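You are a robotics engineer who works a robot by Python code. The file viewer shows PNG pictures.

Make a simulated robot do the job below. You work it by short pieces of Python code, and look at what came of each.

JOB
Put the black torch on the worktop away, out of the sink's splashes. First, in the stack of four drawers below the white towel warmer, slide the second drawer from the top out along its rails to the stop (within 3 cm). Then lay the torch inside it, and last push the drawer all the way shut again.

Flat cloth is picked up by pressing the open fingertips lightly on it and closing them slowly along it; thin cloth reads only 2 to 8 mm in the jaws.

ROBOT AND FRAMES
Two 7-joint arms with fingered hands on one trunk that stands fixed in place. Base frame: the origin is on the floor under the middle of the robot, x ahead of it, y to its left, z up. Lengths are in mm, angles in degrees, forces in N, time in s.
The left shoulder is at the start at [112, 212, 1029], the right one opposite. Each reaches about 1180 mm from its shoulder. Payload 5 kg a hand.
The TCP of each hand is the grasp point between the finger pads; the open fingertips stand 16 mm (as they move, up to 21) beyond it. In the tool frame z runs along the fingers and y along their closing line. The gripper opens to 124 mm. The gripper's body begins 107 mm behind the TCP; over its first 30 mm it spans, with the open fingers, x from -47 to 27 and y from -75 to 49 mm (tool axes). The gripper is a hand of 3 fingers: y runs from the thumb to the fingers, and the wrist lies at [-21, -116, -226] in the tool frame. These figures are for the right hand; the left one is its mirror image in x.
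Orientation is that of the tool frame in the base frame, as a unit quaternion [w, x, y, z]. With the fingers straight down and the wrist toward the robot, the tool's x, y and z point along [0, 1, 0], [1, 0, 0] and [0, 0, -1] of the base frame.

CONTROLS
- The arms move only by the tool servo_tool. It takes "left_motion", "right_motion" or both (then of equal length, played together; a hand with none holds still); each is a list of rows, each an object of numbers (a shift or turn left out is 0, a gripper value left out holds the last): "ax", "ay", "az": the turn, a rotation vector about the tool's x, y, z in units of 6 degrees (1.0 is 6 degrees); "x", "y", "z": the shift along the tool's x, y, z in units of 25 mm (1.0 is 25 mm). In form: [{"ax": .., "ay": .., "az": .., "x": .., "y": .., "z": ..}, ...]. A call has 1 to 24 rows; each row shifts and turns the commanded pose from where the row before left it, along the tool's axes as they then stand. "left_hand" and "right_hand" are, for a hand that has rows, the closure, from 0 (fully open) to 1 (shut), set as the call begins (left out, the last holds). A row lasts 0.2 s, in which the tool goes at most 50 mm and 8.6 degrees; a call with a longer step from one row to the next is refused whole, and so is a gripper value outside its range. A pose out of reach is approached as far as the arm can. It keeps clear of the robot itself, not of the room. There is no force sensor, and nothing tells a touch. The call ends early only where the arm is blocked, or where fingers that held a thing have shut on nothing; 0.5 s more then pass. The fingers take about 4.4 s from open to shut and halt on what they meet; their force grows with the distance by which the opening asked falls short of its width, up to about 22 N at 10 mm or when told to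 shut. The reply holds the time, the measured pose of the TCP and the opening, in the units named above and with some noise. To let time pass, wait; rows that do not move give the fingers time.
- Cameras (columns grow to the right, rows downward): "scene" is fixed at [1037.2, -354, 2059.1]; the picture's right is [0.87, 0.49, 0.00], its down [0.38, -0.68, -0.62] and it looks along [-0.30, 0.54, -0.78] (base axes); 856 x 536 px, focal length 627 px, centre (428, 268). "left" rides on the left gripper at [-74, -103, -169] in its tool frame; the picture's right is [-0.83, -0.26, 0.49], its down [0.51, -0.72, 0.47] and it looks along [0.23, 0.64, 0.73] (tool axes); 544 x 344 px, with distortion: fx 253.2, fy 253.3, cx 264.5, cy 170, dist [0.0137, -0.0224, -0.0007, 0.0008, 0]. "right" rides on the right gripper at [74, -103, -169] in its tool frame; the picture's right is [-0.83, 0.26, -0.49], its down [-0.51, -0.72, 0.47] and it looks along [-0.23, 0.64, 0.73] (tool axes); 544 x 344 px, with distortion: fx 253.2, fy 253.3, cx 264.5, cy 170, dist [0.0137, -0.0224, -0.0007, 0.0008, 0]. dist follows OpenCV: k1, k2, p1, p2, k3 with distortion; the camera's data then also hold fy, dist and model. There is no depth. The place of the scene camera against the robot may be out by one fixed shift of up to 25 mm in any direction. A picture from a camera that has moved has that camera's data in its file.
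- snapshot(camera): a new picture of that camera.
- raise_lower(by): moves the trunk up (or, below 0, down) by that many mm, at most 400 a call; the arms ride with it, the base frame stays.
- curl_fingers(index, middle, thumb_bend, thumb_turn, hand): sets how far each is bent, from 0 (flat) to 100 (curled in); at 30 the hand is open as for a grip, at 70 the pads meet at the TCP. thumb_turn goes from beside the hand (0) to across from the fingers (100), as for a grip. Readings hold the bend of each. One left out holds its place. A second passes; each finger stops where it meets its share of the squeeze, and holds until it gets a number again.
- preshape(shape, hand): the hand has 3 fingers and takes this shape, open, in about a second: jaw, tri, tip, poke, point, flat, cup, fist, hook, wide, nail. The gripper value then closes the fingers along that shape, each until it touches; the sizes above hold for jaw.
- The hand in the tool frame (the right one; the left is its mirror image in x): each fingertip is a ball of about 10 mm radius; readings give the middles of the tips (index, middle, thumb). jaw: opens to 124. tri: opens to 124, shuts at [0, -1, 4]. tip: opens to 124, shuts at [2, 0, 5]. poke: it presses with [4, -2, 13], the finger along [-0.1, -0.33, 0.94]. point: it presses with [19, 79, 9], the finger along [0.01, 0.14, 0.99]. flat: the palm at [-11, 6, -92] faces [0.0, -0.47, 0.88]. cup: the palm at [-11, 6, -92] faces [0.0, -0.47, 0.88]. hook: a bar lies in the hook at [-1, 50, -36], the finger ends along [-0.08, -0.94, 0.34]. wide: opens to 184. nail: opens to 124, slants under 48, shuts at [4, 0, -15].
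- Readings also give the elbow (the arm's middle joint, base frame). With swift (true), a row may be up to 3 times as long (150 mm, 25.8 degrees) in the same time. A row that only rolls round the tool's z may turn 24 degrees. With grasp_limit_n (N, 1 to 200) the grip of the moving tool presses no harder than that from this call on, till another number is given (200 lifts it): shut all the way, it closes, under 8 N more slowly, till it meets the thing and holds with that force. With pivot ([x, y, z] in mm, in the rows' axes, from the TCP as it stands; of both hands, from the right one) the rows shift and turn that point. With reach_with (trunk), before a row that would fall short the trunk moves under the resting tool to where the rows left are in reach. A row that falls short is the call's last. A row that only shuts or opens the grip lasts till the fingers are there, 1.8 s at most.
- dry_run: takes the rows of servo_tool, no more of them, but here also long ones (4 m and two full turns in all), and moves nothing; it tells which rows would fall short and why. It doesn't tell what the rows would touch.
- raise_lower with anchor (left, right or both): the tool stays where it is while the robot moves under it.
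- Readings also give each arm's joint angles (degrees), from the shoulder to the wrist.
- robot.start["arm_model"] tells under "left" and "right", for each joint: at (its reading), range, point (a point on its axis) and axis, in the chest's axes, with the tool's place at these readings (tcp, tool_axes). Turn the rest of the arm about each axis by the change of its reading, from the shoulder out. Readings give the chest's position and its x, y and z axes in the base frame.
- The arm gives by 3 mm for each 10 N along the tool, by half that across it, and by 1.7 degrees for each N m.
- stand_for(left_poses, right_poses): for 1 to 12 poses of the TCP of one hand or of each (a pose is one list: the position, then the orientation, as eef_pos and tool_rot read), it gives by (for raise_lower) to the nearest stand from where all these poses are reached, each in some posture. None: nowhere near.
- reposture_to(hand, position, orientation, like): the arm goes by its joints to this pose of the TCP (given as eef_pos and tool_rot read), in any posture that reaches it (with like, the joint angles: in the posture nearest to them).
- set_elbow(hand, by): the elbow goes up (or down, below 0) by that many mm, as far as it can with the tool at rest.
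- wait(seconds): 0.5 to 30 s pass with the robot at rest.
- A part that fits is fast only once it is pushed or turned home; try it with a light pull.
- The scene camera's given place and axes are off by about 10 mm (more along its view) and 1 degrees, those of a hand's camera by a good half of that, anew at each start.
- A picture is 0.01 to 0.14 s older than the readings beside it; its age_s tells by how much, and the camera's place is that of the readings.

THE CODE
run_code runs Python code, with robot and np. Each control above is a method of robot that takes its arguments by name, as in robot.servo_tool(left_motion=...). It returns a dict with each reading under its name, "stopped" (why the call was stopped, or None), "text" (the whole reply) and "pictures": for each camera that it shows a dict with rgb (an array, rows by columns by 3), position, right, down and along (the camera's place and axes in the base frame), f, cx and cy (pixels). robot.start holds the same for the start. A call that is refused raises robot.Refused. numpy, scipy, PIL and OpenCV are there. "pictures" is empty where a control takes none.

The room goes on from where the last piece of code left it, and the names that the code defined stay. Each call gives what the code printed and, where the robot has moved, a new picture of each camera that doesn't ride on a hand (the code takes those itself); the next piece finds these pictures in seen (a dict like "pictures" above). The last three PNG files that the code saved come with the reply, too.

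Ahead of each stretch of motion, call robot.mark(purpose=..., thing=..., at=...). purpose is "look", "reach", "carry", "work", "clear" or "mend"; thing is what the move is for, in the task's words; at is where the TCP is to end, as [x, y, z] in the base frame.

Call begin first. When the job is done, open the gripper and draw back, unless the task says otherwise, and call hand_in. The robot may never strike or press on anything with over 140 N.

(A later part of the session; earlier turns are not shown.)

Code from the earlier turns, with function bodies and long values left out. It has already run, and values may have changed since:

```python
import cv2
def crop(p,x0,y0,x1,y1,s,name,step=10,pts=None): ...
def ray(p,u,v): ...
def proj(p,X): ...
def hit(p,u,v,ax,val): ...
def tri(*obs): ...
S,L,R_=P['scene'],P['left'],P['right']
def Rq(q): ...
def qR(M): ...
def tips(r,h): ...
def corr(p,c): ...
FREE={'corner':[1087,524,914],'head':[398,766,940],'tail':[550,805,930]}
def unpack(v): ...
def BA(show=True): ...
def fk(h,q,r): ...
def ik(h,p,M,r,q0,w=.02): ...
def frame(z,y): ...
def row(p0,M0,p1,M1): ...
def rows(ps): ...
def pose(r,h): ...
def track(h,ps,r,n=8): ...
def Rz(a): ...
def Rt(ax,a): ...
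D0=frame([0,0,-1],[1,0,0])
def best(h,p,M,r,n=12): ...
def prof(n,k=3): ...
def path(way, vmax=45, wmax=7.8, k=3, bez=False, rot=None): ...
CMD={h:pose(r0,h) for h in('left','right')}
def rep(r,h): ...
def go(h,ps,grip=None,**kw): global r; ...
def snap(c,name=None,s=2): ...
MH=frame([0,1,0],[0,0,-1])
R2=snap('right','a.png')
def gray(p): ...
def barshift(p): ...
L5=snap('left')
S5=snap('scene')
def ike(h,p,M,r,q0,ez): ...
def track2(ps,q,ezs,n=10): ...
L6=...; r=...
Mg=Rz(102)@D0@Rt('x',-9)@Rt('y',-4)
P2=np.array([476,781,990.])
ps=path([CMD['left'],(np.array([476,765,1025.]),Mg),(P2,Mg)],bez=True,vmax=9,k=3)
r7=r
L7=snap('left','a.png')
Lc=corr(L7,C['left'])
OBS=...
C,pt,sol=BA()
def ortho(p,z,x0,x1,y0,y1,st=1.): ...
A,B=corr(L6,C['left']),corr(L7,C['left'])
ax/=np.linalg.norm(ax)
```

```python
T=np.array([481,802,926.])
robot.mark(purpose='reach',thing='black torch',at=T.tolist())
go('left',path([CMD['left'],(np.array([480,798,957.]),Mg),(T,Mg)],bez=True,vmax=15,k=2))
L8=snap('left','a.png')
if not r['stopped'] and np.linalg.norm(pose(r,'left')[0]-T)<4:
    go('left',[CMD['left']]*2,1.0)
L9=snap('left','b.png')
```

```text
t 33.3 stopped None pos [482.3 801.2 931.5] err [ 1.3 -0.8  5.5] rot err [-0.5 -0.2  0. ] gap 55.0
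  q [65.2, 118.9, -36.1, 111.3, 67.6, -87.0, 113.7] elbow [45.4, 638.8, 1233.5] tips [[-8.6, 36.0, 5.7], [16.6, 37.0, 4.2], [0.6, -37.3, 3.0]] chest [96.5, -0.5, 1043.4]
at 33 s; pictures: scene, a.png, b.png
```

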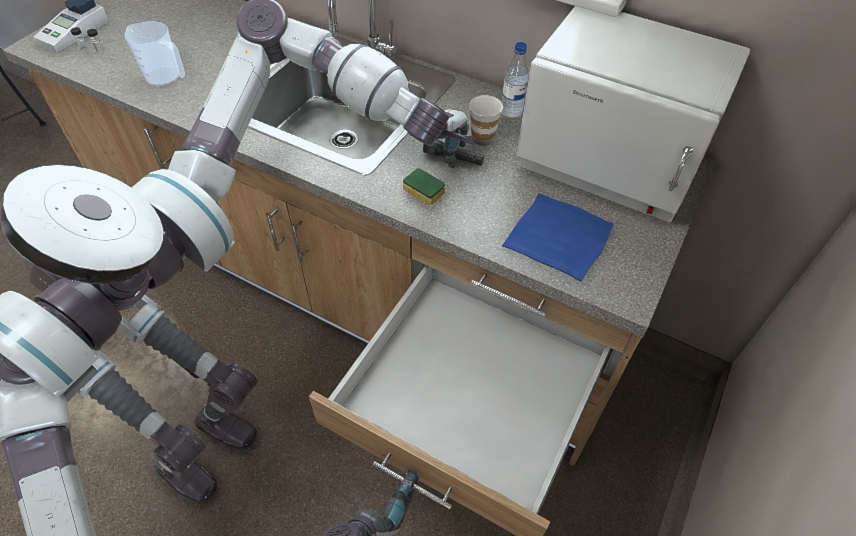

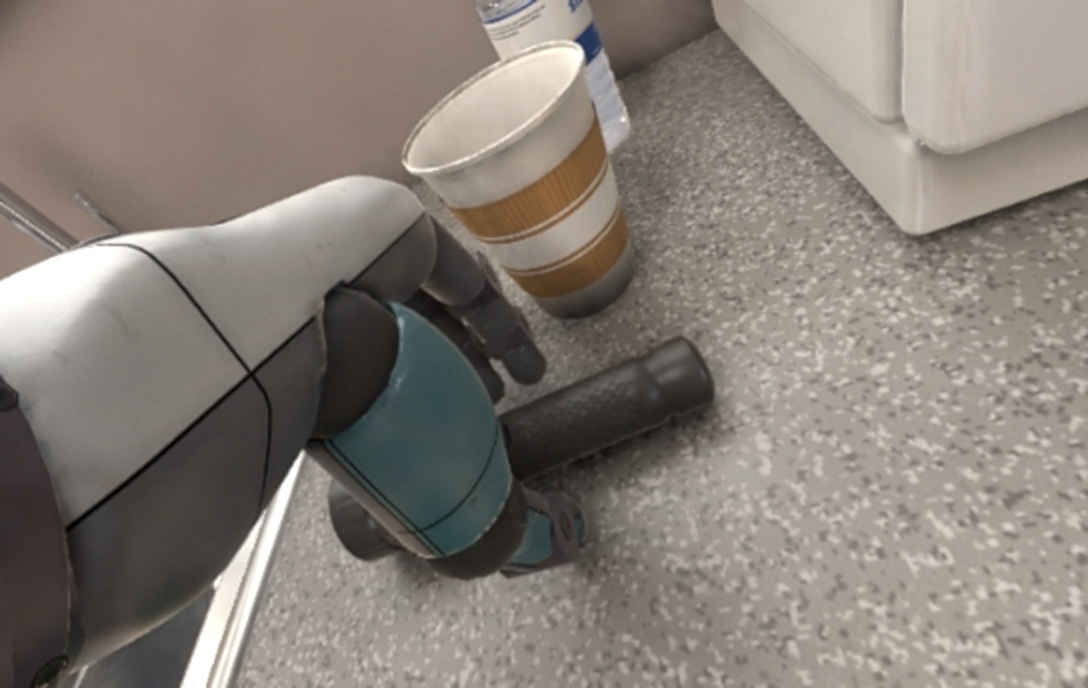

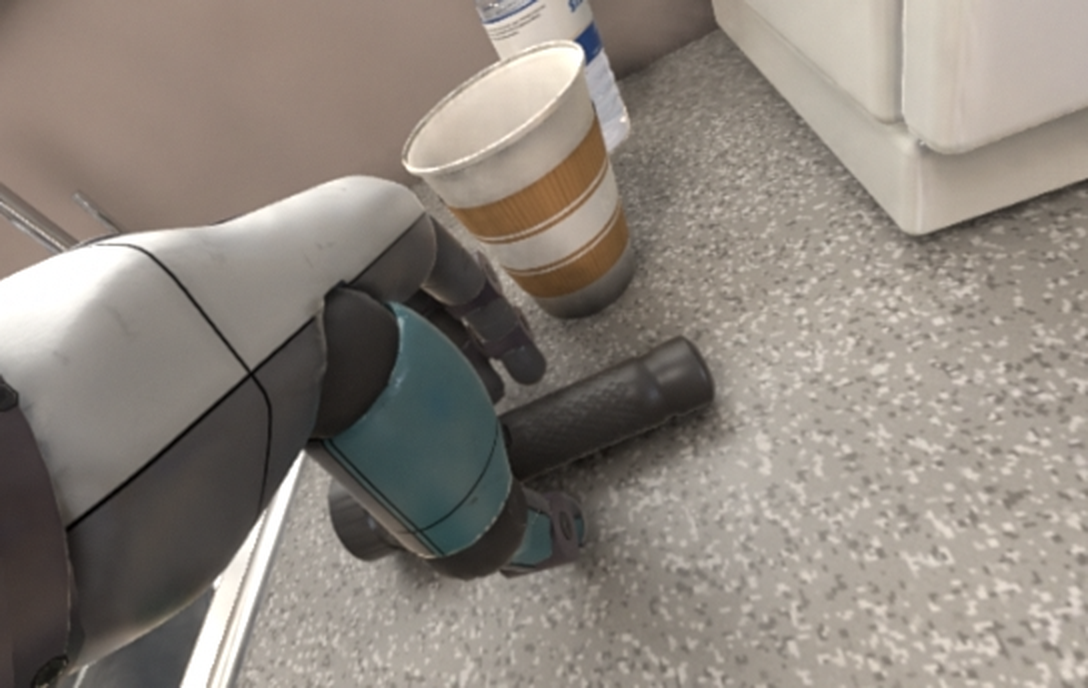

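```python
r8=r
OBS+=[('left',L8,'tail',(350.5,183),1.2),('left',L8,'wfoot',(458,118),1.2)]
C,pt,sol=BA()
A,B,D=corr(L6,C['left']),corr(L7,C['left']),corr(L9,C['left'])
for X,Y in((A,D),(B,D)):
  for reg in [(510,570,720,770),(580,630,780,900)]:
    sc=[(round(float(np.corrcoef(ortho(X,z,*reg).ravel(),ortho(Y,z,*reg).ravel())[0,1]),2),z) for z in range(890,925)];print(sorted(sc)[-3:])
ax=(pt['tail']-pt['head']);ax/=np.linalg.norm(ax);print(pt['head']+85*ax);print(tips(r,'left'))
s=robot.snapshot(camera='left');print(s.get('left_eef_pos'),L8['position'],L9['position'])
```

```text
rms 0.5505666155339198 max 1.8480884514245115
{'scene': array([ 1.21, -1.05, -1.05, -0.45,  0.26, -0.44]), 'left': array([-5.62,  2.61, -5.3 , -0.24,  0.61, -0.32]), 'right': array([-1.73,  0.23,  1.49, -0.2 ,  0.02,  0.32])}
xc,yb,yaw,hl,pl,so,z [ 777.6  528.8   -0.5  100.1   79.9   38.8  799.   654.6  509.8  386.2 1097.4  567. ] [0.8 1.5 0.3 0.5 0.6 0.9 1.9 1.4 2.  2.6 3.6 3.9]
{'corner': array([1096.7,  529. ,  907.2]), 'head': array([397.2, 784.3, 933. ]), 'tail': array([554.8, 818.2, 917.8]), 'fc1': array([1077.5,  109.9,  721.9]), 'fc2': array([1076.8,   93.9,  721.5]), 'btn': array([470.5, 793.1, 945.1]), 'cup': array([ 511.6,  911.8, 1019. ]), 'cap': array([ 529.4, 1059.2, 1124.6]), 'wfoot': array([647.1, 847.8, 918.9])} [3.1 3.4 3.9 1.6 4.  4.6 1.  3.1 4.4 2.  2.1 3.6 2.  2.1 3.6 1.2 1.9 3.  1.6 4.9 3.5 1.9 6.3 2.9 1.8 3.6 4.2]
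[(0.75, 890), (0.75, 891), (0.75, 892)]
[(0.59, 907), (0.6, 905), (0.6, 906)]
[(0.6, 892), (0.62, 891), (0.64, 890)]
[(0.48, 911), (0.48, 912), (0.49, 909)]
[479.8841425  802.06261356 925.05497379]
[array([483.49528342, 838.62915558, 931.78215229]), array([458.59323958, 834.36891147, 931.61323602]), array([489.54063259, 765.47597253, 923.013711  ])]
None [ 568.   689.9 1087.5] [ 568.   689.9 1087.5]
at 33 s; pictures: none, as the robot has not moved
```

```python
T=np.array([481.5,801.5,931.])
robot.mark(purpose='reach',thing='black torch',at=T.tolist())
go('left',[CMD['left'],(T,Mg)]+[(T,Mg)]*6,1.0)
r10=r
L10=snap('left','a.png');print(tips(r,'left'))
```

```text
t 35.8 stopped None pos [482.  801.5 929.7] err [ 0.5  0.  -1.3] rot err [-0.2 -0.2  0.2] gap 24.8
  q [64.9, 118.9, -35.8, 111.5, 67.2, -87.4, 113.9] elbow [45.3, 639.1, 1235.5] tips [[-8.0, 19.2, 4.9], [15.9, 19.9, 4.8], [0.3, -24.1, 2.8]] chest [96.3, 0.8, 1042.4]
[array([486.00276755, 822.44961005, 928.38026871]), array([462.49746288, 818.33674083, 926.86535643]), array([486.84461542, 778.62020615, 923.23588872])]
at 36 s; pictures: scene, a.png
```

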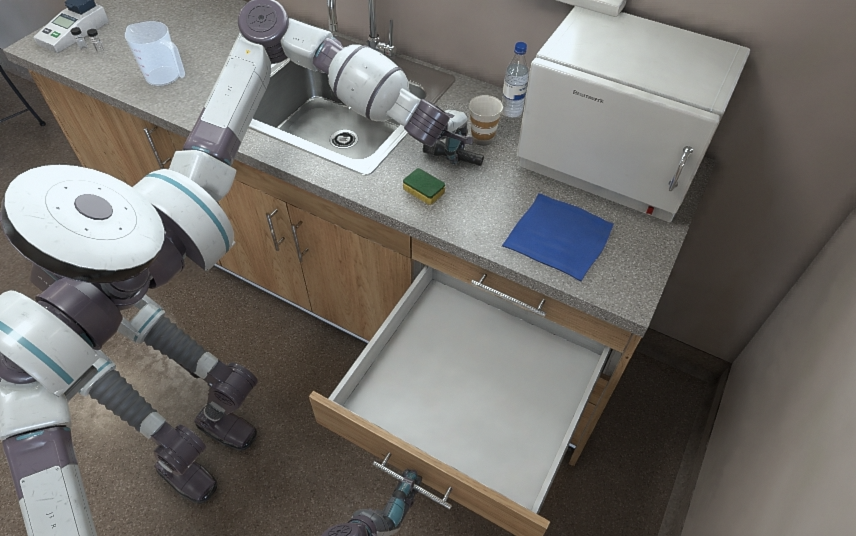

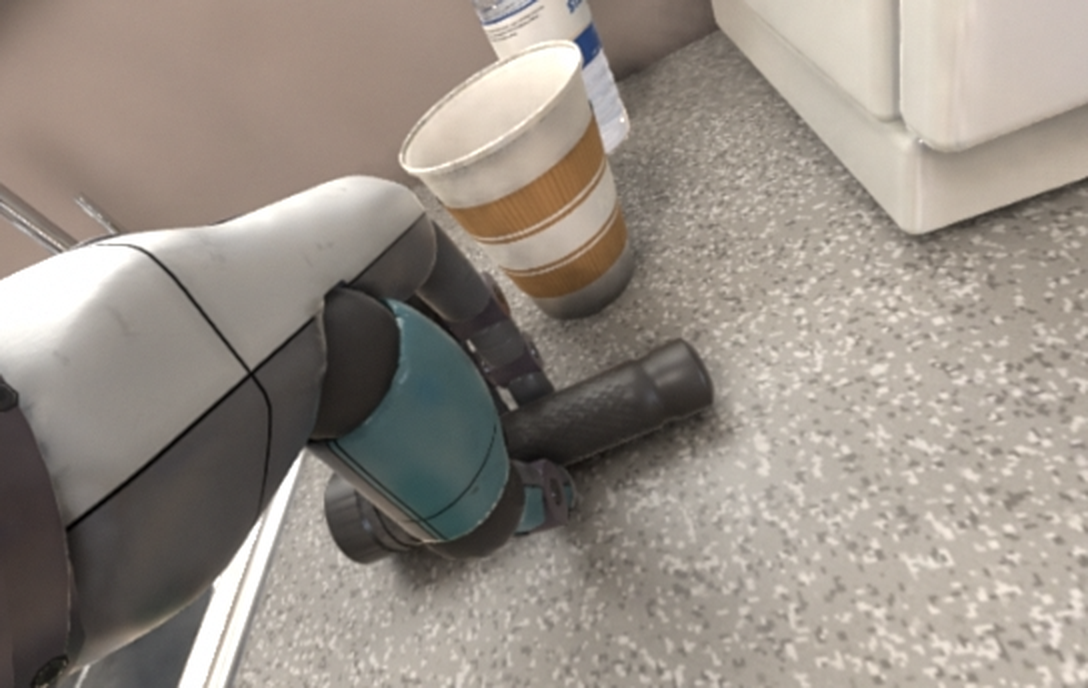

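```python
def MY(y): return Rz(y)@D0@Rt('x',-9)@Rt('y',-4)
Mp=MY(3);U=np.array([481,786,992.]);V=np.array([745,330,850.])
ps1=path([CMD['left'],(np.array([481.5,799,960.]),Mg),(U,Mg)],bez=True,vmax=20,k=2)
ps2=path([(U,Mg),(np.array([520,690,1030.]),MY(80)),(np.array([700,400,1050.]),MY(50)),(np.array([745,330,1000.]),MY(20)),(V,Mp)],bez=True,vmax=38,wmax=7,k=3)
d=robot.dry_run(left_motion=rows(ps1[:1]+ps2));print(len(ps2)-1,d['text'])
hd=Mg.T@(pt['head']-T)
print([((p+M@hd).round().tolist()) for p,M in ps2[::2]])
track2([ps1[0]]+ps2[::5]+[ps2[-1],(np.array([745,330,628.]),Mp)],np.array(r['left_joint angles']),[1235]*10,n=4)
if 'every row' in d['text']:
    robot.mark(purpose='carry',thing='black torch',at=V.tolist())
    go('left',ps1)
    L11=snap('left','a.png')
    m=cv2.matchTemplate(gray(L11)[150:240,280:380],gray(L10)[180:208,305:350],cv2.TM_CCOEFF_NORMED);_,v,_,l=cv2.minMaxLoc(m);sh=np.array([l[0]+280-305,l[1]+150-180]);print(sh,v)
    if r['left_finger_gap']>20 and np.abs(sh).max()<10 and not r['stopped']:
        go('left',ps2);L12=snap('left','b.png');r12=r
```

```text
20 every row is in reach
left fingertips at the last pose, as now bent (base frame): [[765.0, 323.0, 849.0], [765.0, 347.0, 848.0], [722.0, 329.0, 843.0]]
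[[397.0, 769.0, 994.0], [407.0, 751.0, 1002.0], [439.0, 703.0, 1015.0], [477.0, 651.0, 1023.0], [519.0, 603.0, 1025.0], [566.0, 554.0, 1023.0], [617.0, 506.0, 1011.0], [666.0, 465.0, 989.0], [708.0, 433.0, 948.0], [735.0, 417.0, 882.0], [741.0, 416.0, 852.0]]
   [481. 786. 992.] [ 68. 119. -30. 111.  70. -94. 109.] 0.0 elbow [  35.  639. 1235.] wrist [ 476.  632. 1195.]
   [ 543.  666. 1018.] [ 62. 117. -15. 120.  71. -94. 105.] 0.0 elbow [  63.  643. 1235.] wrist [ 488.  522. 1220.]
   [ 637.  505. 1020.] [ 37. 114.  15. 125.  71. -87.  97.] 0.0 elbow [ 152.  644. 1235.] wrist [ 523.  402. 1223.]
   [720. 370. 971.] [ 16. 117.  30. 124.  68. -63.  83.] 0.0 elbow [ 232.  629. 1235.] wrist [ 568.  347. 1173.]
   [745. 330. 850.] [  7. 122.  22. 123.  55. -39.  82.] 0.0 elbow [ 280.  612. 1235.] wrist [ 594.  359. 1053.]
   [745. 330. 850.] [  7. 122.  22. 123.  55. -39.  82.] 0.0 elbow [ 280.  612. 1235.] wrist [ 594.  359. 1053.]
   [745. 330. 628.] [-15. 146.   4. 117.  -5. -35. 154.] 0.0 elbow [ 456.  477. 1235.] wrist [594. 359. 831.]
t 37.3 stopped None pos [480.1 786.  993. ] err [-0.9  0.   1. ] rot err [-0.2 -0.2  0.2] gap 24.8
  q [65.3, 121.3, -29.9, 111.2, 71.3, -91.6, 110.4] elbow [34.6, 628.1, 1251.6] tips [[-8.0, 19.2, 4.9], [15.9, 19.9, 4.8], [0.3, -24.1, 2.8]] chest [96.2, 0.9, 1042.4]
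[ 0 -1] 0.9351247549057007
t 41.7 stopped None pos [745.6 330.6 850.1] err [0.6 0.6 0.1] rot err [-0.1  0.1 -0. ] gap 24.8
  q [6.6, 121.1, 22.5, 122.7, 55.9, -39.3, 80.6] elbow [277.3, 612.8, 1230.3] tips [[-8.0, 19.2, 4.9], [15.9, 19.9, 4.8], [0.4, -24.3, 2.7]] chest [96.3, 0.9, 1042.0]
at 42 s; pictures: scene, a.png, b.png
```

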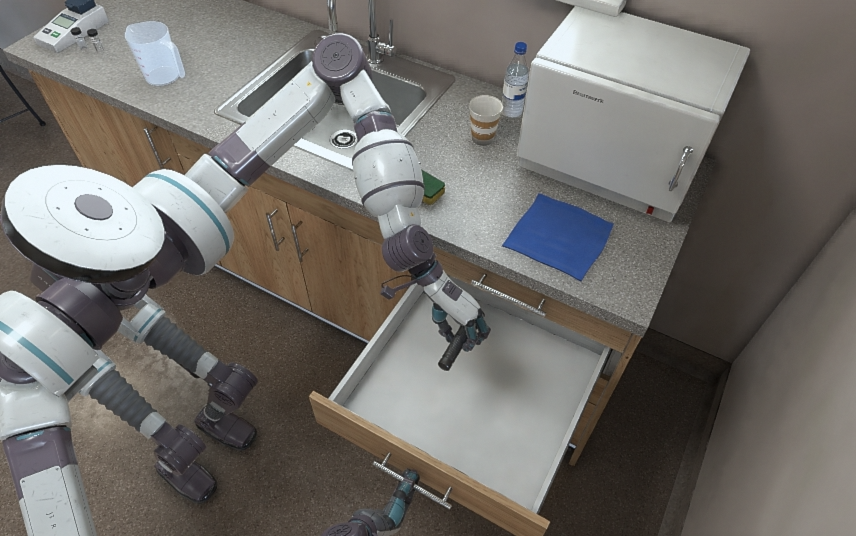

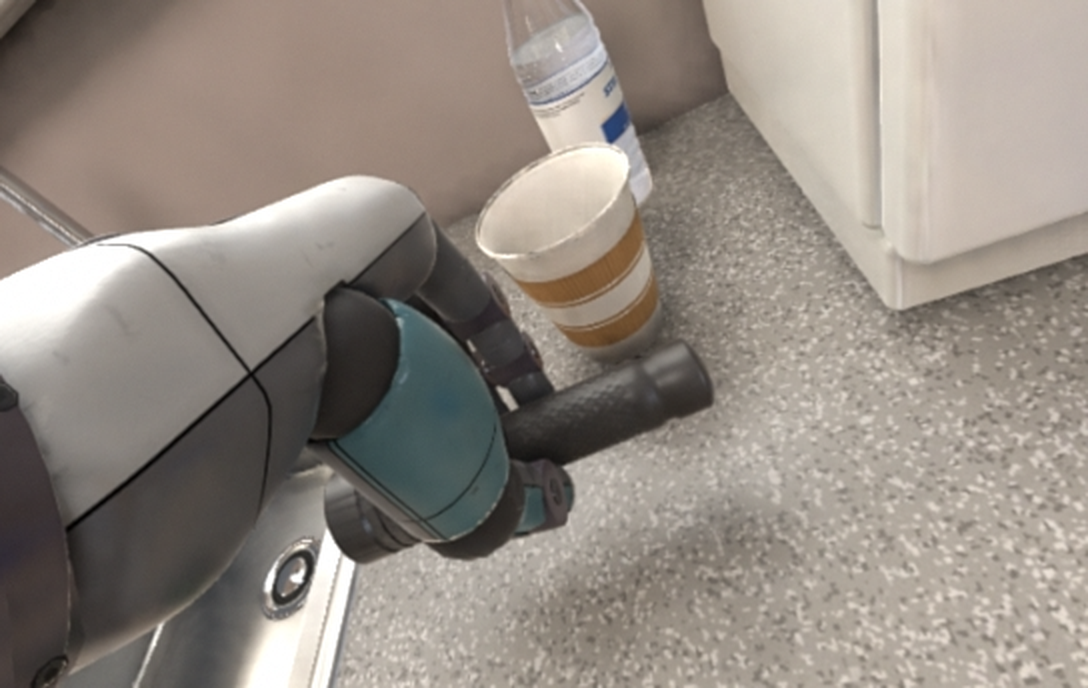

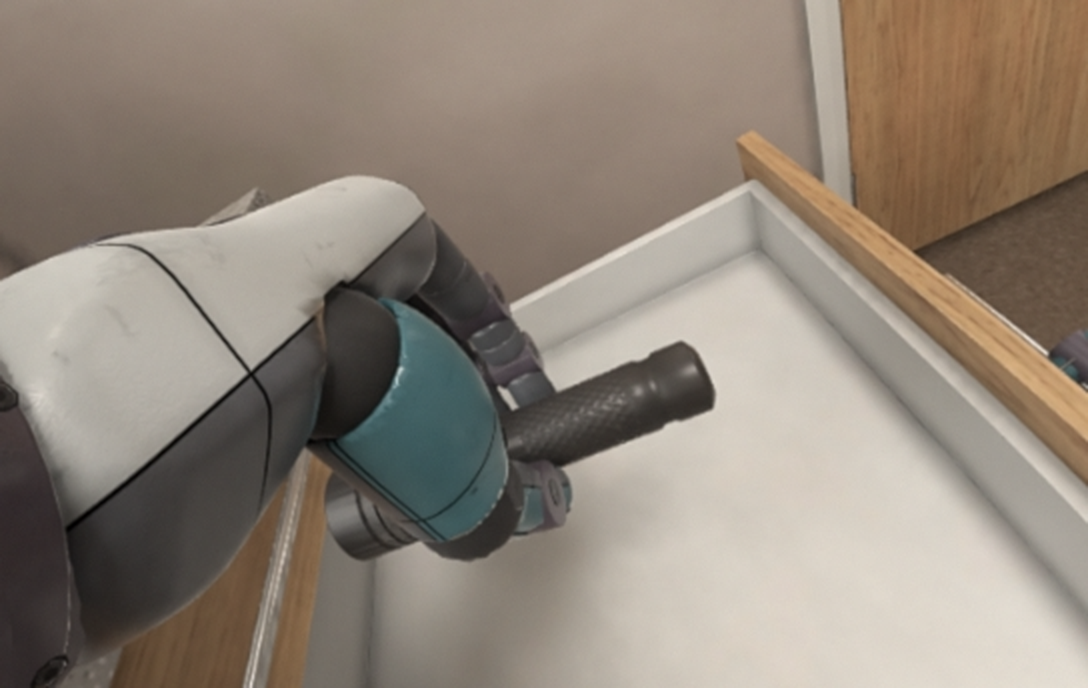

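```python
Lc=corr(L12,C['left']);Sc=corr(S5,C['scene'])
print('front corner',proj(Lc,pt['fc1']),proj(Lc,pt['fc2']))
print('inner top',tri((Lc,374.5,95.5),(corr(L5,C['left']),383.5,47.5)),hit(Lc,374.5,95.5,0,1036))
print('floor corner',tri((Lc,379.5,125),(corr(L5,C['left']),385,66)),hit(Lc,379.5,125,0,1036),hit(Lc,379.5,125,1,123),hit(Lc,300,161.5,0,1036),hit(Lc,540,309,1,123))
for z in(595,600,605,610,615): print(z,hit(Lc,186,330,2,z).round(),hit(Sc,480,300.5,2,z).round(),hit(Sc,600,355,2,z).round())
W=np.array([750,330,650.])
ps=path([CMD['left'],(W,Mp)],vmax=28,k=3)
d=robot.dry_run(left_motion=rows(ps+[(W-[0,0,30],Mp)]));print(d['text'])
if 'every row' in d['text']:
    robot.mark(purpose='carry',thing='black torch',at=[750,330,630])
    go('left',ps);L13=snap('left','a.png');r13=r;R13=snap('right','b.png')
```

```text
front corner [368.02323963  68.45296802] [376.26698938  64.46170805]
inner top (array([997.5, 136. , 718.5]), [0.9, 0.9]) [1036.          123.12780121  688.00599592]
floor corner (array([1014.8,  133. ,  631.3]), [0.8, 0.8]) [1036.          125.96806886  612.23316996] [1044.84383663  123.          603.83713609] [1036.          308.53255514  617.23573578] [667.45189024 123.         602.48957059]
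595 [785. 619. 595.] [673. 622. 595.] [1032.  622.  595.]
600 [783. 615. 600.] [674. 618. 600.] [1032.  618.  600.]
605 [781. 611. 605.] [676. 615. 605.] [1033.  615.  605.]
610 [779. 606. 610.] [677. 612. 610.] [1033.  612.  610.]
615 [777. 602. 615.] [678. 608. 615.] [1033.  608.  615.]
every row is in reach
left fingertips at the last pose, as now bent (base frame): [[770.0, 323.0, 619.0], [770.0, 347.0, 618.0], [727.0, 330.0, 613.0]]
t 44.0 stopped None pos [750.7 329.2 650.1] err [ 0.7 -0.8  0.1] rot err [-0.1  0.1  0.2] gap 23.7
  q [-24.7, 119.6, 32.7, 117.6, 23.6, -39.0, 101.6] elbow [349.3, 616.2, 1113.3] tips [[-8.0, 19.2, 4.9], [15.9, 19.9, 4.8], [0.0, -24.2, 2.6]] chest [96.3, 0.8, 1041.9]
at 44 s; pictures: scene, a.png, b.png
```

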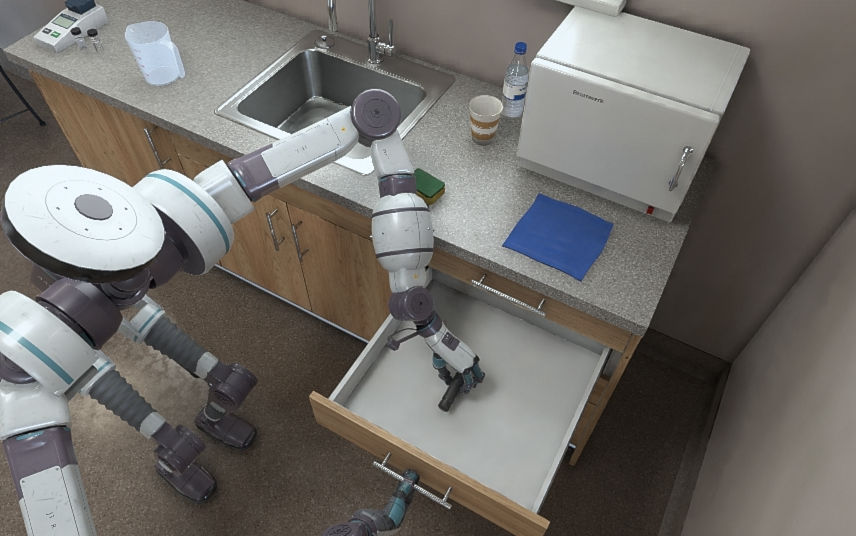

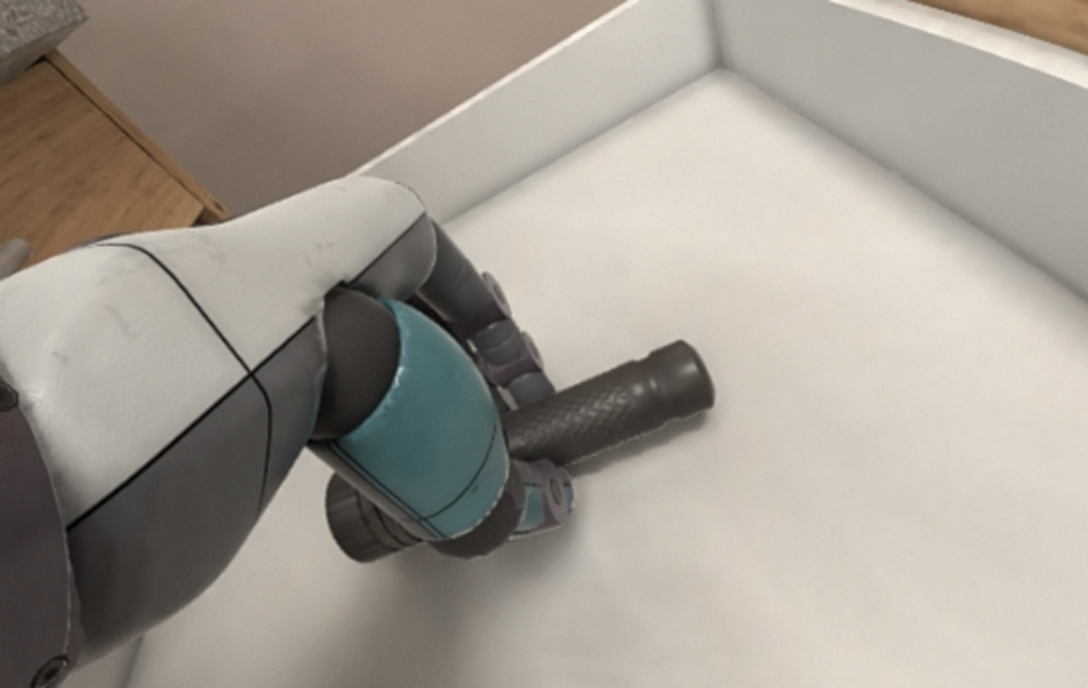

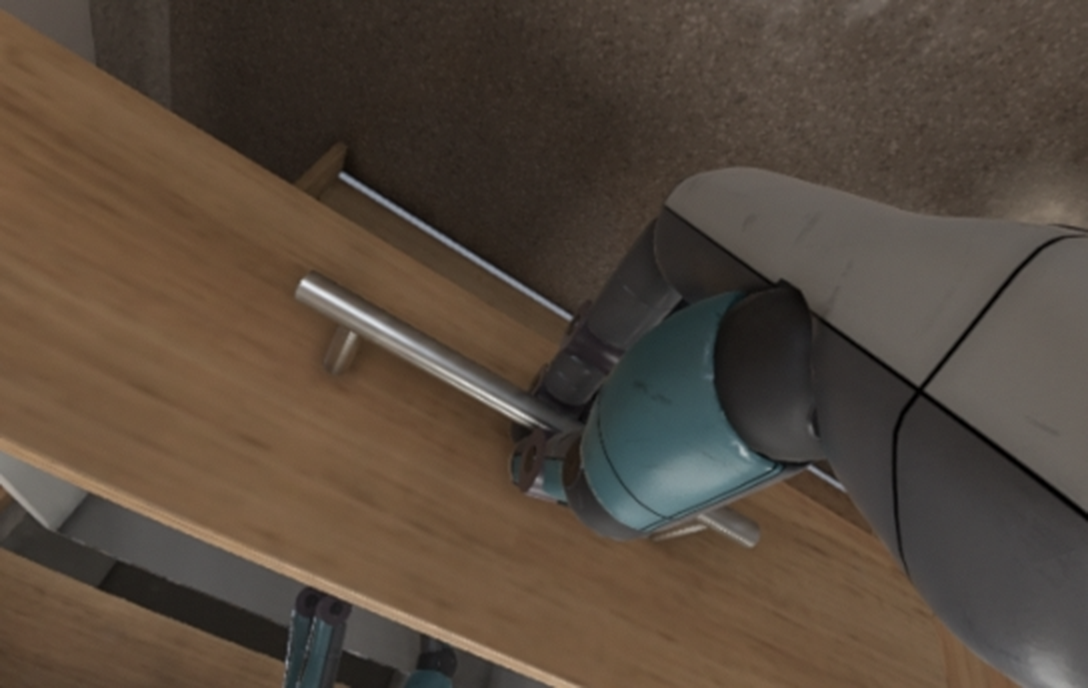

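```python
La=corr(L13,C['left'])
print(tri((Lc,379.5,125),(La,360.5,33)),hit(La,360.5,33,0,1036),hit(La,230,108,0,1036),hit(La,540,151,1,123))
def clr(q):
    J=fk('left',q,r)[2];a,b=J[4],J[5]
    return [(int(np.hypot(*((a+t*(b-a))[1:]-[529,908])))) for t in np.linspace(0,1,9)],J[3].round()
q=np.array(r['left_joint angles']);print(clr(q))
J=fk('left',q,r)[2];print([proj(Sc,J[4]+t*(J[5]-J[4])).round() for t in np.linspace(0,1,9)],((J[4]+J[5])/2-Sc['position'])@Sc['along']/627*30)
for tgt in ([750,330,628],[755,300,628],[760,285,628]):
    q2,e=ik('left',np.array(tgt,float),Mp,r,q);print(tgt,clr(q2))
```

```text
(array([1031.1,  128.1,  617. ]), [0.5, 0.5]) [1036.          126.98605922  614.80489097] [1036.          370.44180235  614.03113318] [734.67213628 123.         608.01777344]
([123, 99, 81, 74, 80, 97, 121, 148, 177], array([ 352.,  619., 1114.]))
[array([395., 177.]), array([397., 193.]), array([399., 208.]), array([401., 224.]), array([403., 240.]), array([405., 256.]), array([406., 272.]), array([408., 288.]), array([410., 304.])] 70.36424591841975
[750, 330, 628] ([106, 81, 64, 61, 75, 98, 126, 155, 186], array([ 360.,  617., 1100.]))
[755, 300, 628] ([104, 85, 77, 83, 100, 125, 153, 183, 214], array([ 383.,  601., 1102.]))
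[760, 285, 628] ([106, 90, 86, 95, 114, 139, 167, 197, 228], array([ 396.,  592., 1103.]))
at 44 s; pictures: none, as the robot has not moved
```

```python
X=np.array([760,285,633.])
robot.mark(purpose='carry',thing='black torch',at=X.tolist())
go('left',path([CMD['left'],(np.array([759,290,649.]),Mp),(X,Mp)],bez=True,vmax=11,k=3))
L14=snap('left','a.png')
def tsh(p):
    m=cv2.matchTemplate(gray(p)[150:240,280:380],gray(L13)[172:212,315:360],cv2.TM_CCOEFF_NORMED);_,v,_,l=cv2.minMaxLoc(m);return l[0]+280-315,l[1]+150-172,round(v,2)
print(tsh(L14),clr(np.array(r['left_joint angles'])))
```

```text
t 46.0 stopped None pos [760.1 285.8 636.2] err [0.1 0.8 3.2] rot err [-0.1 -0.1  0.1] gap 23.7
  q [-29.2, 125.1, 35.8, 117.2, 21.8, -42.6, 107.4] elbow [392.3, 592.5, 1110.9] tips [[-8.0, 19.2, 4.9], [15.9, 19.9, 4.8], [0.0, -24.2, 2.6]] chest [96.9, 0.1, 1042.3]
(0, 0, 0.99) ([114, 98, 92, 99, 115, 138, 165, 194, 225], array([ 395.,  591., 1111.]))
at 46 s; pictures: scene, a.png
```

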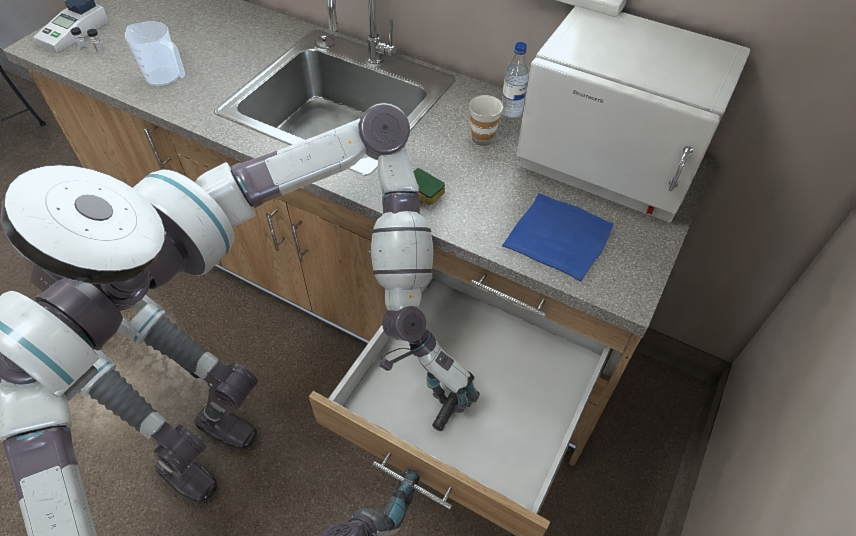

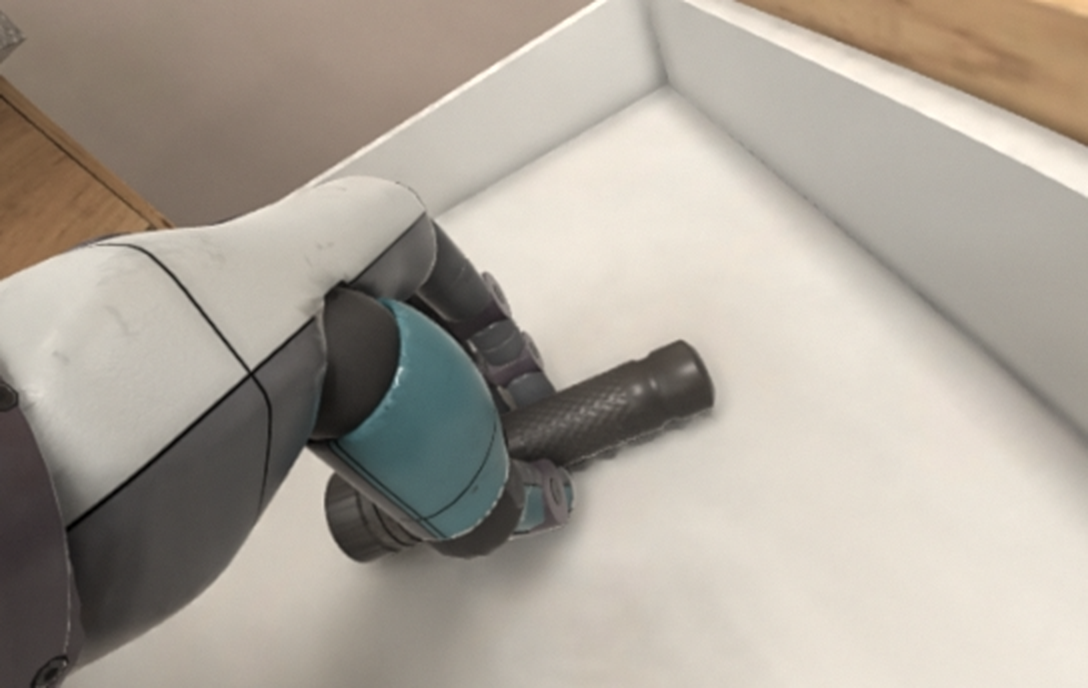

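```python
Y=np.array([620,380,1030.]);X2=X+[0,0,5]
ps=path([(X2,Mp),(np.array([758,285,850.]),Mp),(Y,Mp)],bez=True,vmax=42,k=3)
d=robot.dry_run(left_motion=rows([CMD['left']]+ps));print(d['text'])
robot.mark(purpose='clear',thing='black torch',at=Y.tolist())
go('left',[CMD['left'],(X+[0,0,3],Mp),(X+[0,0,4],Mp)]+[(X2,Mp)]*5,.5)
L15=snap('left','a.png')
if r['left_finger_gap']>48 and 'every row' in d['text']:
    go('left',ps,.2);rep(r,'right')
    L16=snap('left','b.png')
```

```text
every row is in reach
left fingertips at the last pose, as now bent (base frame): [[640.0, 372.0, 1029.0], [640.0, 396.0, 1028.0], [597.0, 378.0, 1023.0]]
t 48.3 stopped None pos [759.9 284.7 638.1] err [-0.1 -0.3  0.1] rot err [-0.1  0.1  0.2] gap 60.1
  q [-28.8, 125.2, 35.7, 117.3, 22.3, -42.6, 107.1] elbow [394.7, 588.8, 1113.4] tips [[-7.8, 39.8, 4.9], [16.0, 40.2, 5.8], [1.1, -41.3, 3.7]] chest [96.9, 0.1, 1042.3]
t 51.5 stopped None pos [ 619.4  380.2 1028.8] err [-0.6  0.2 -1.2] rot err [-0.1  0.   0.1] gap 97.5
  q [49.2, 102.6, 13.3, 130.0, 83.5, -64.9, 51.3] elbow [126.3, 677.6, 1144.3] tips [[-8.9, 59.3, 4.6], [15.9, 58.5, 4.9], [0.3, -60.0, 2.3]] chest [96.9, 0.1, 1042.4]
t 51.5 stopped None pos [772.9  69.8 652.9] err [-1.6  2.8 -1.1] rot err [-0.2  0.2  0.1] gap 0.0
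  q [99.0, 38.5, -78.5, 91.8, -70.4, 45.7, -58.1] elbow [460.4, -482.8, 836.7] tips [[5.7, 7.2, 6.2], [-15.9, 0.0, 1.8], [1.2, -7.7, 3.3]] chest [96.9, 0.1, 1042.4]
at 51 s; pictures: scene, a.png, b.png
```

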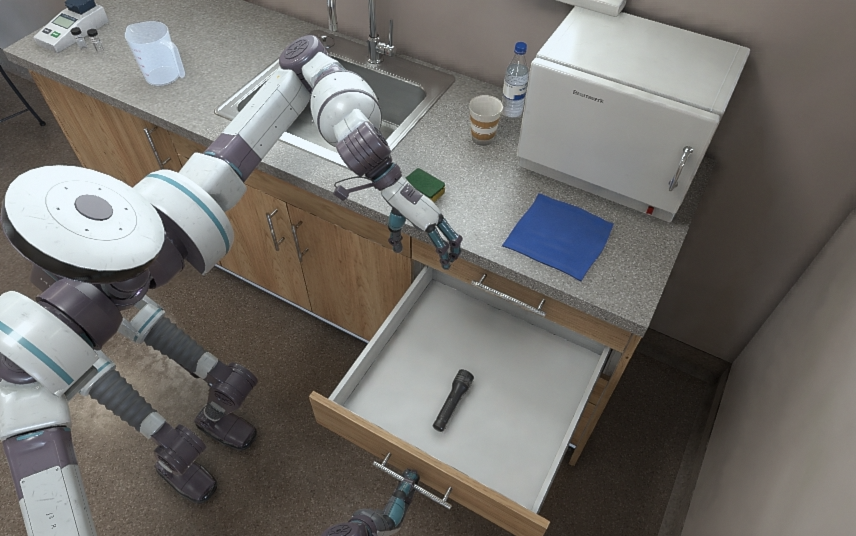

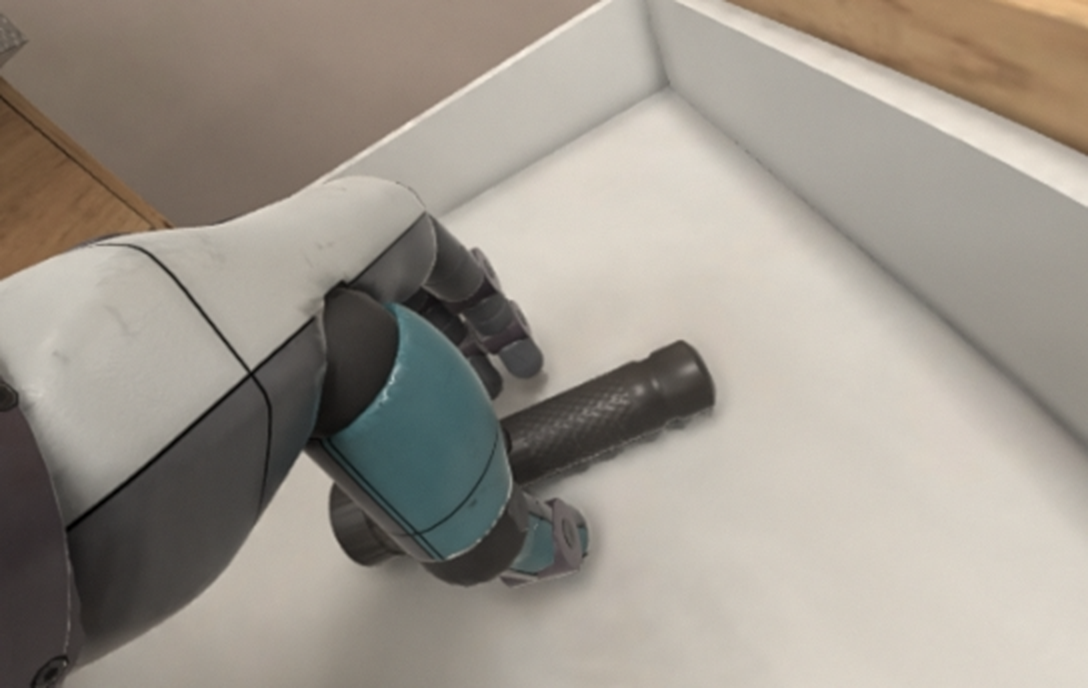

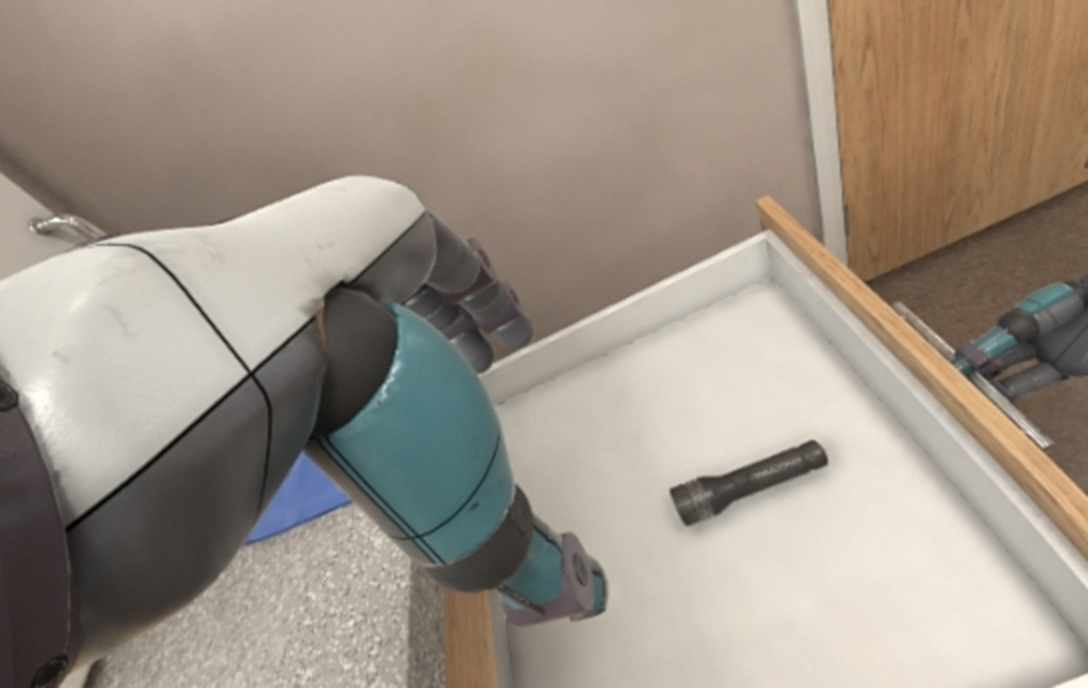

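```python
A_=np.array([777,520,654.]);B_=np.array([777,546,654.])
ps=path([CMD['right'],(A_,MH)],vmax=22,k=4)
d=robot.dry_run(right_motion=rows([CMD['right'],(A_,MH),(B_+[0,15,0],MH)]));print(len(ps)-1,d['text'])
if 'every row' in d['text'] and len(ps)<=25:
    robot.mark(purpose='work',thing='second drawer from the top: push it shut',at=B_.tolist())
    go('right',ps);print(barshift(snap('right')))
    if not r['stopped'] and abs(r['right_eef_pos'][1]-520)<8:
        go('right',path([CMD['right'],(B_,MH)],vmax=7,k=2))
    R17=snap('right','a.png');print(barshift(R17),barshift(R2));L17=snap('left','b.png')
```

```text
25 every row is in reach
right fingertips at the last pose, as now bent (base frame): [[781.0, 566.0, 645.0], [760.0, 562.0, 652.0], [776.0, 563.0, 659.0]]
at 51 s; pictures: scene
```

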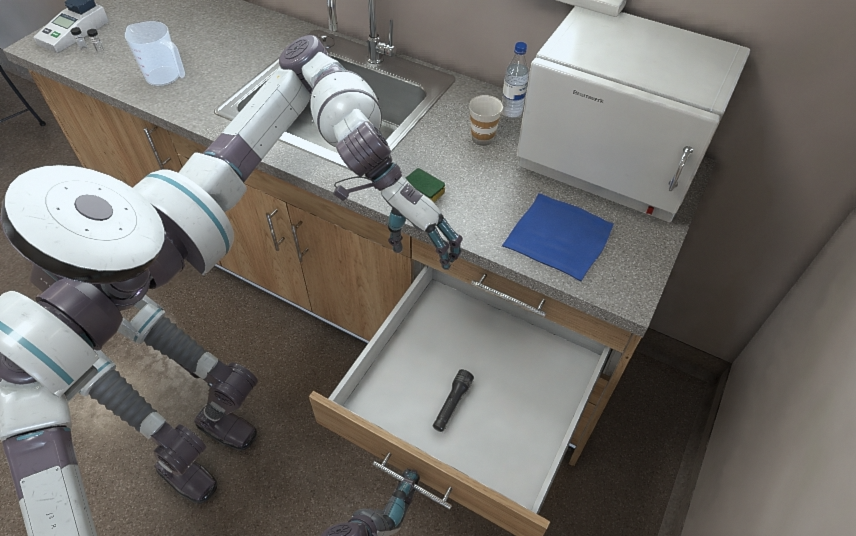

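```python
ps=path([CMD['right'],(A_,MH)],vmax=23,k=4);print(len(ps)-1)
robot.mark(purpose='work',thing='second drawer from the top: push it shut',at=B_.tolist())
go('right',ps);print(barshift(snap('right')))
if not r['stopped'] and abs(r['right_eef_pos'][1]-520)<8:
    go('right',path([CMD['right'],(B_,MH)],vmax=7,k=2))
R17=snap('right','a.png');print(barshift(R17),barshift(R2));L17=snap('left','b.png')
S17=snap('scene');crop(S17,440,255,570,405,7,'c.png')
```

```text
24
t 56.5 stopped None pos [774.7 518.  652.1] err [-2.3 -2.  -1.9] rot err [-0.3  0.2 -0.2] gap 0.0
  q [104.3, -10.9, -85.0, 52.8, -81.1, 38.3, -43.9] elbow [534.8, -87.2, 838.4] tips [[9.7, 5.6, 5.5], [-14.7, -3.3, 1.0], [2.5, -5.7, 3.1]] chest [97.0, 0.2, 1041.0]
(1, -8, 0.98)
t 58.2 stopped None pos [773.6 547.7 652. ] err [-3.4  1.7 -2. ] rot err [-0.1  0.2  0.2] gap 0.0
  q [104.0, -15.5, -83.8, 46.4, -79.9, 39.0, -47.3] elbow [521.8, -48.9, 841.2] tips [[9.7, 5.6, 5.5], [-14.7, -3.3, 1.0], [2.5, -5.7, 3.1]] chest [97.4, 0.6, 1040.9]
(0, -9, 0.98) (-2, 1, 0.98)
at 58 s; pictures: scene, a.png, b.png, c.png
```

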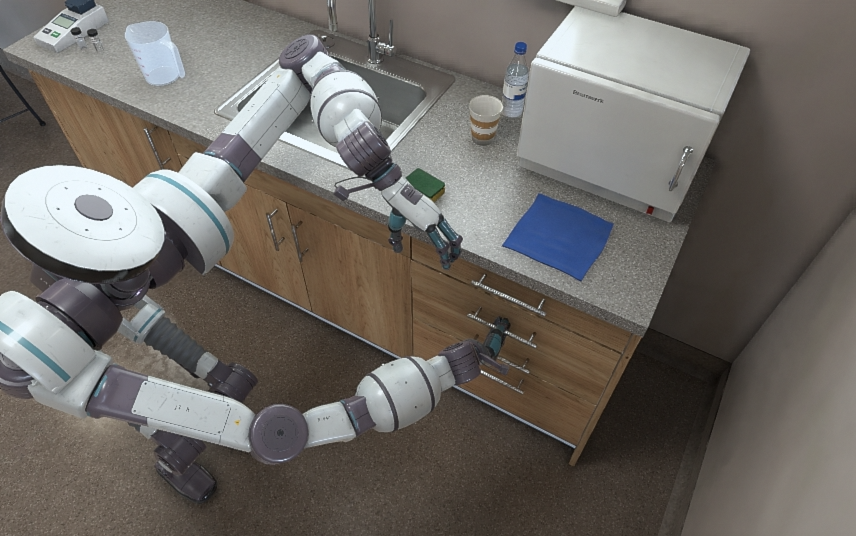

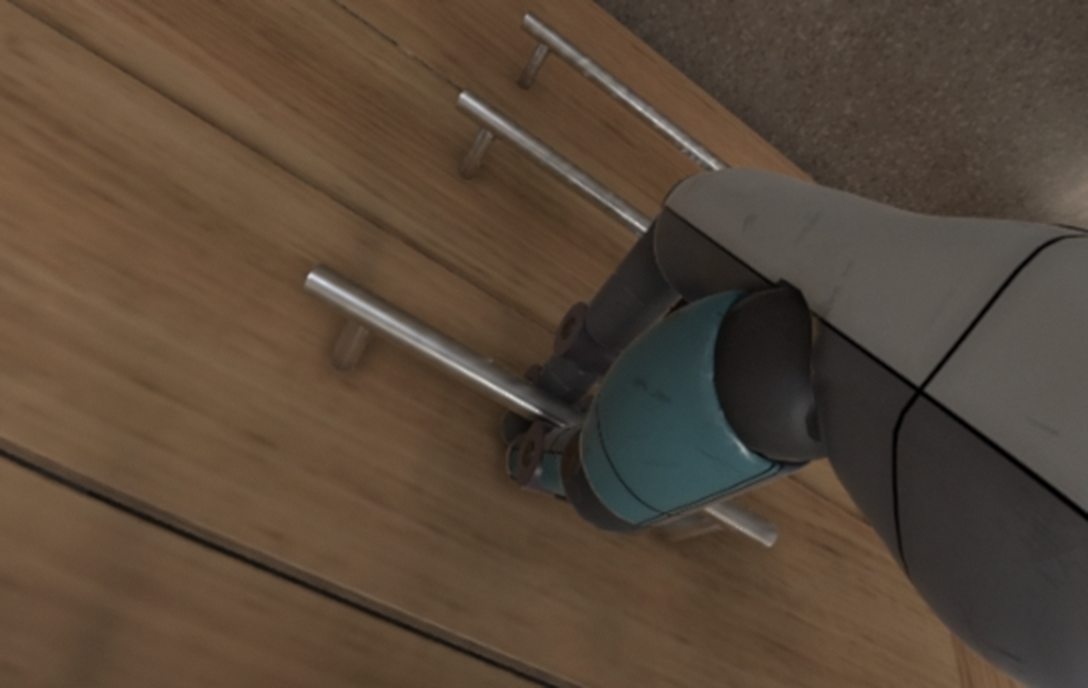

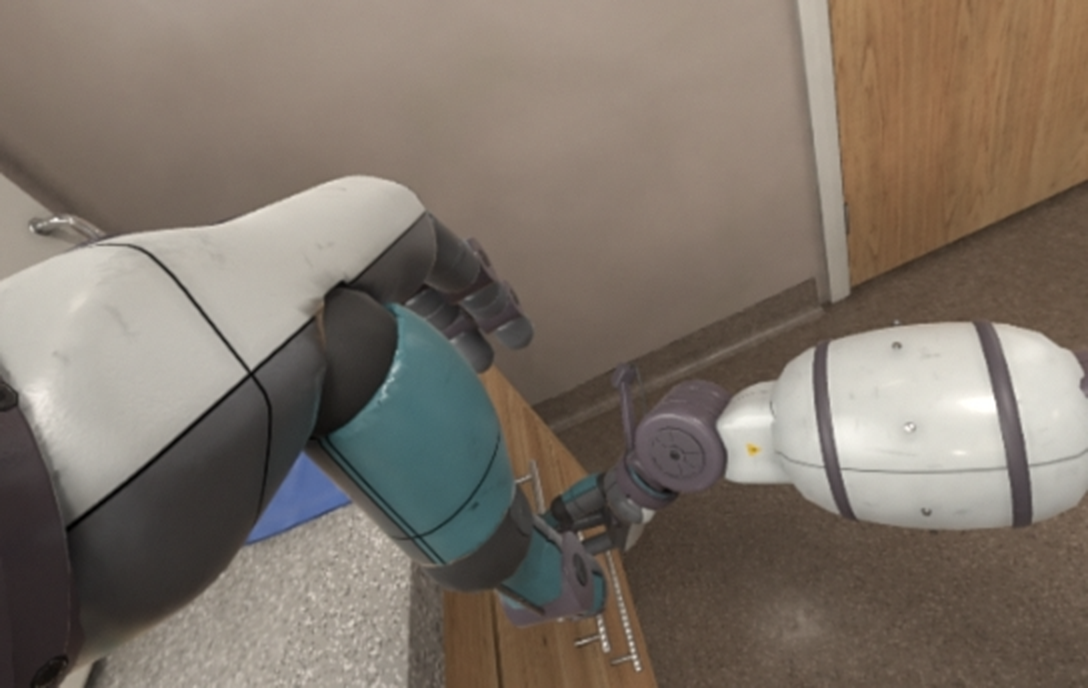

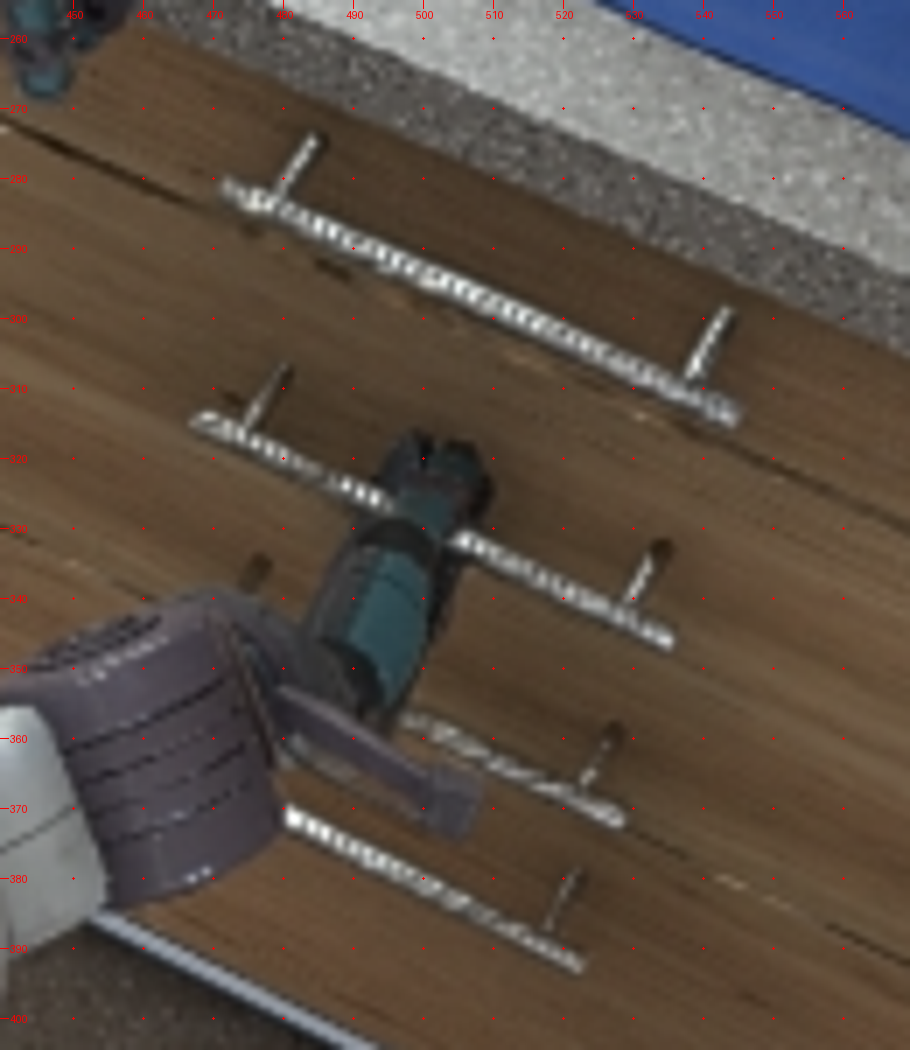

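```python
B2=np.array([777,556,654.])
robot.mark(purpose='work',thing='second drawer from the top: press it home',at=B2.tolist())
go('right',path([CMD['right'],(B2,MH)],vmax=5,k=2))
R18=snap('right','a.png');print(barshift(R18))
S18=snap('scene');crop(S18,440,255,570,405,7,'c.png')
```

```text
t 59.2 stopped None pos [775.  550.7 652.4] err [-2.  -5.3 -1.6] rot err [-0.2  0.2 -0.2] gap 0.0
  q [104.0, -16.5, -83.7, 45.0, -79.9, 39.1, -47.5] elbow [519.0, -44.5, 843.6] tips [[9.7, 5.6, 5.5], [-14.7, -3.3, 1.0], [2.5, -5.7, 3.1]] chest [96.9, -0.2, 1041.0]
(0, -9, 0.97)
at 59 s; pictures: scene, a.png, c.png
```

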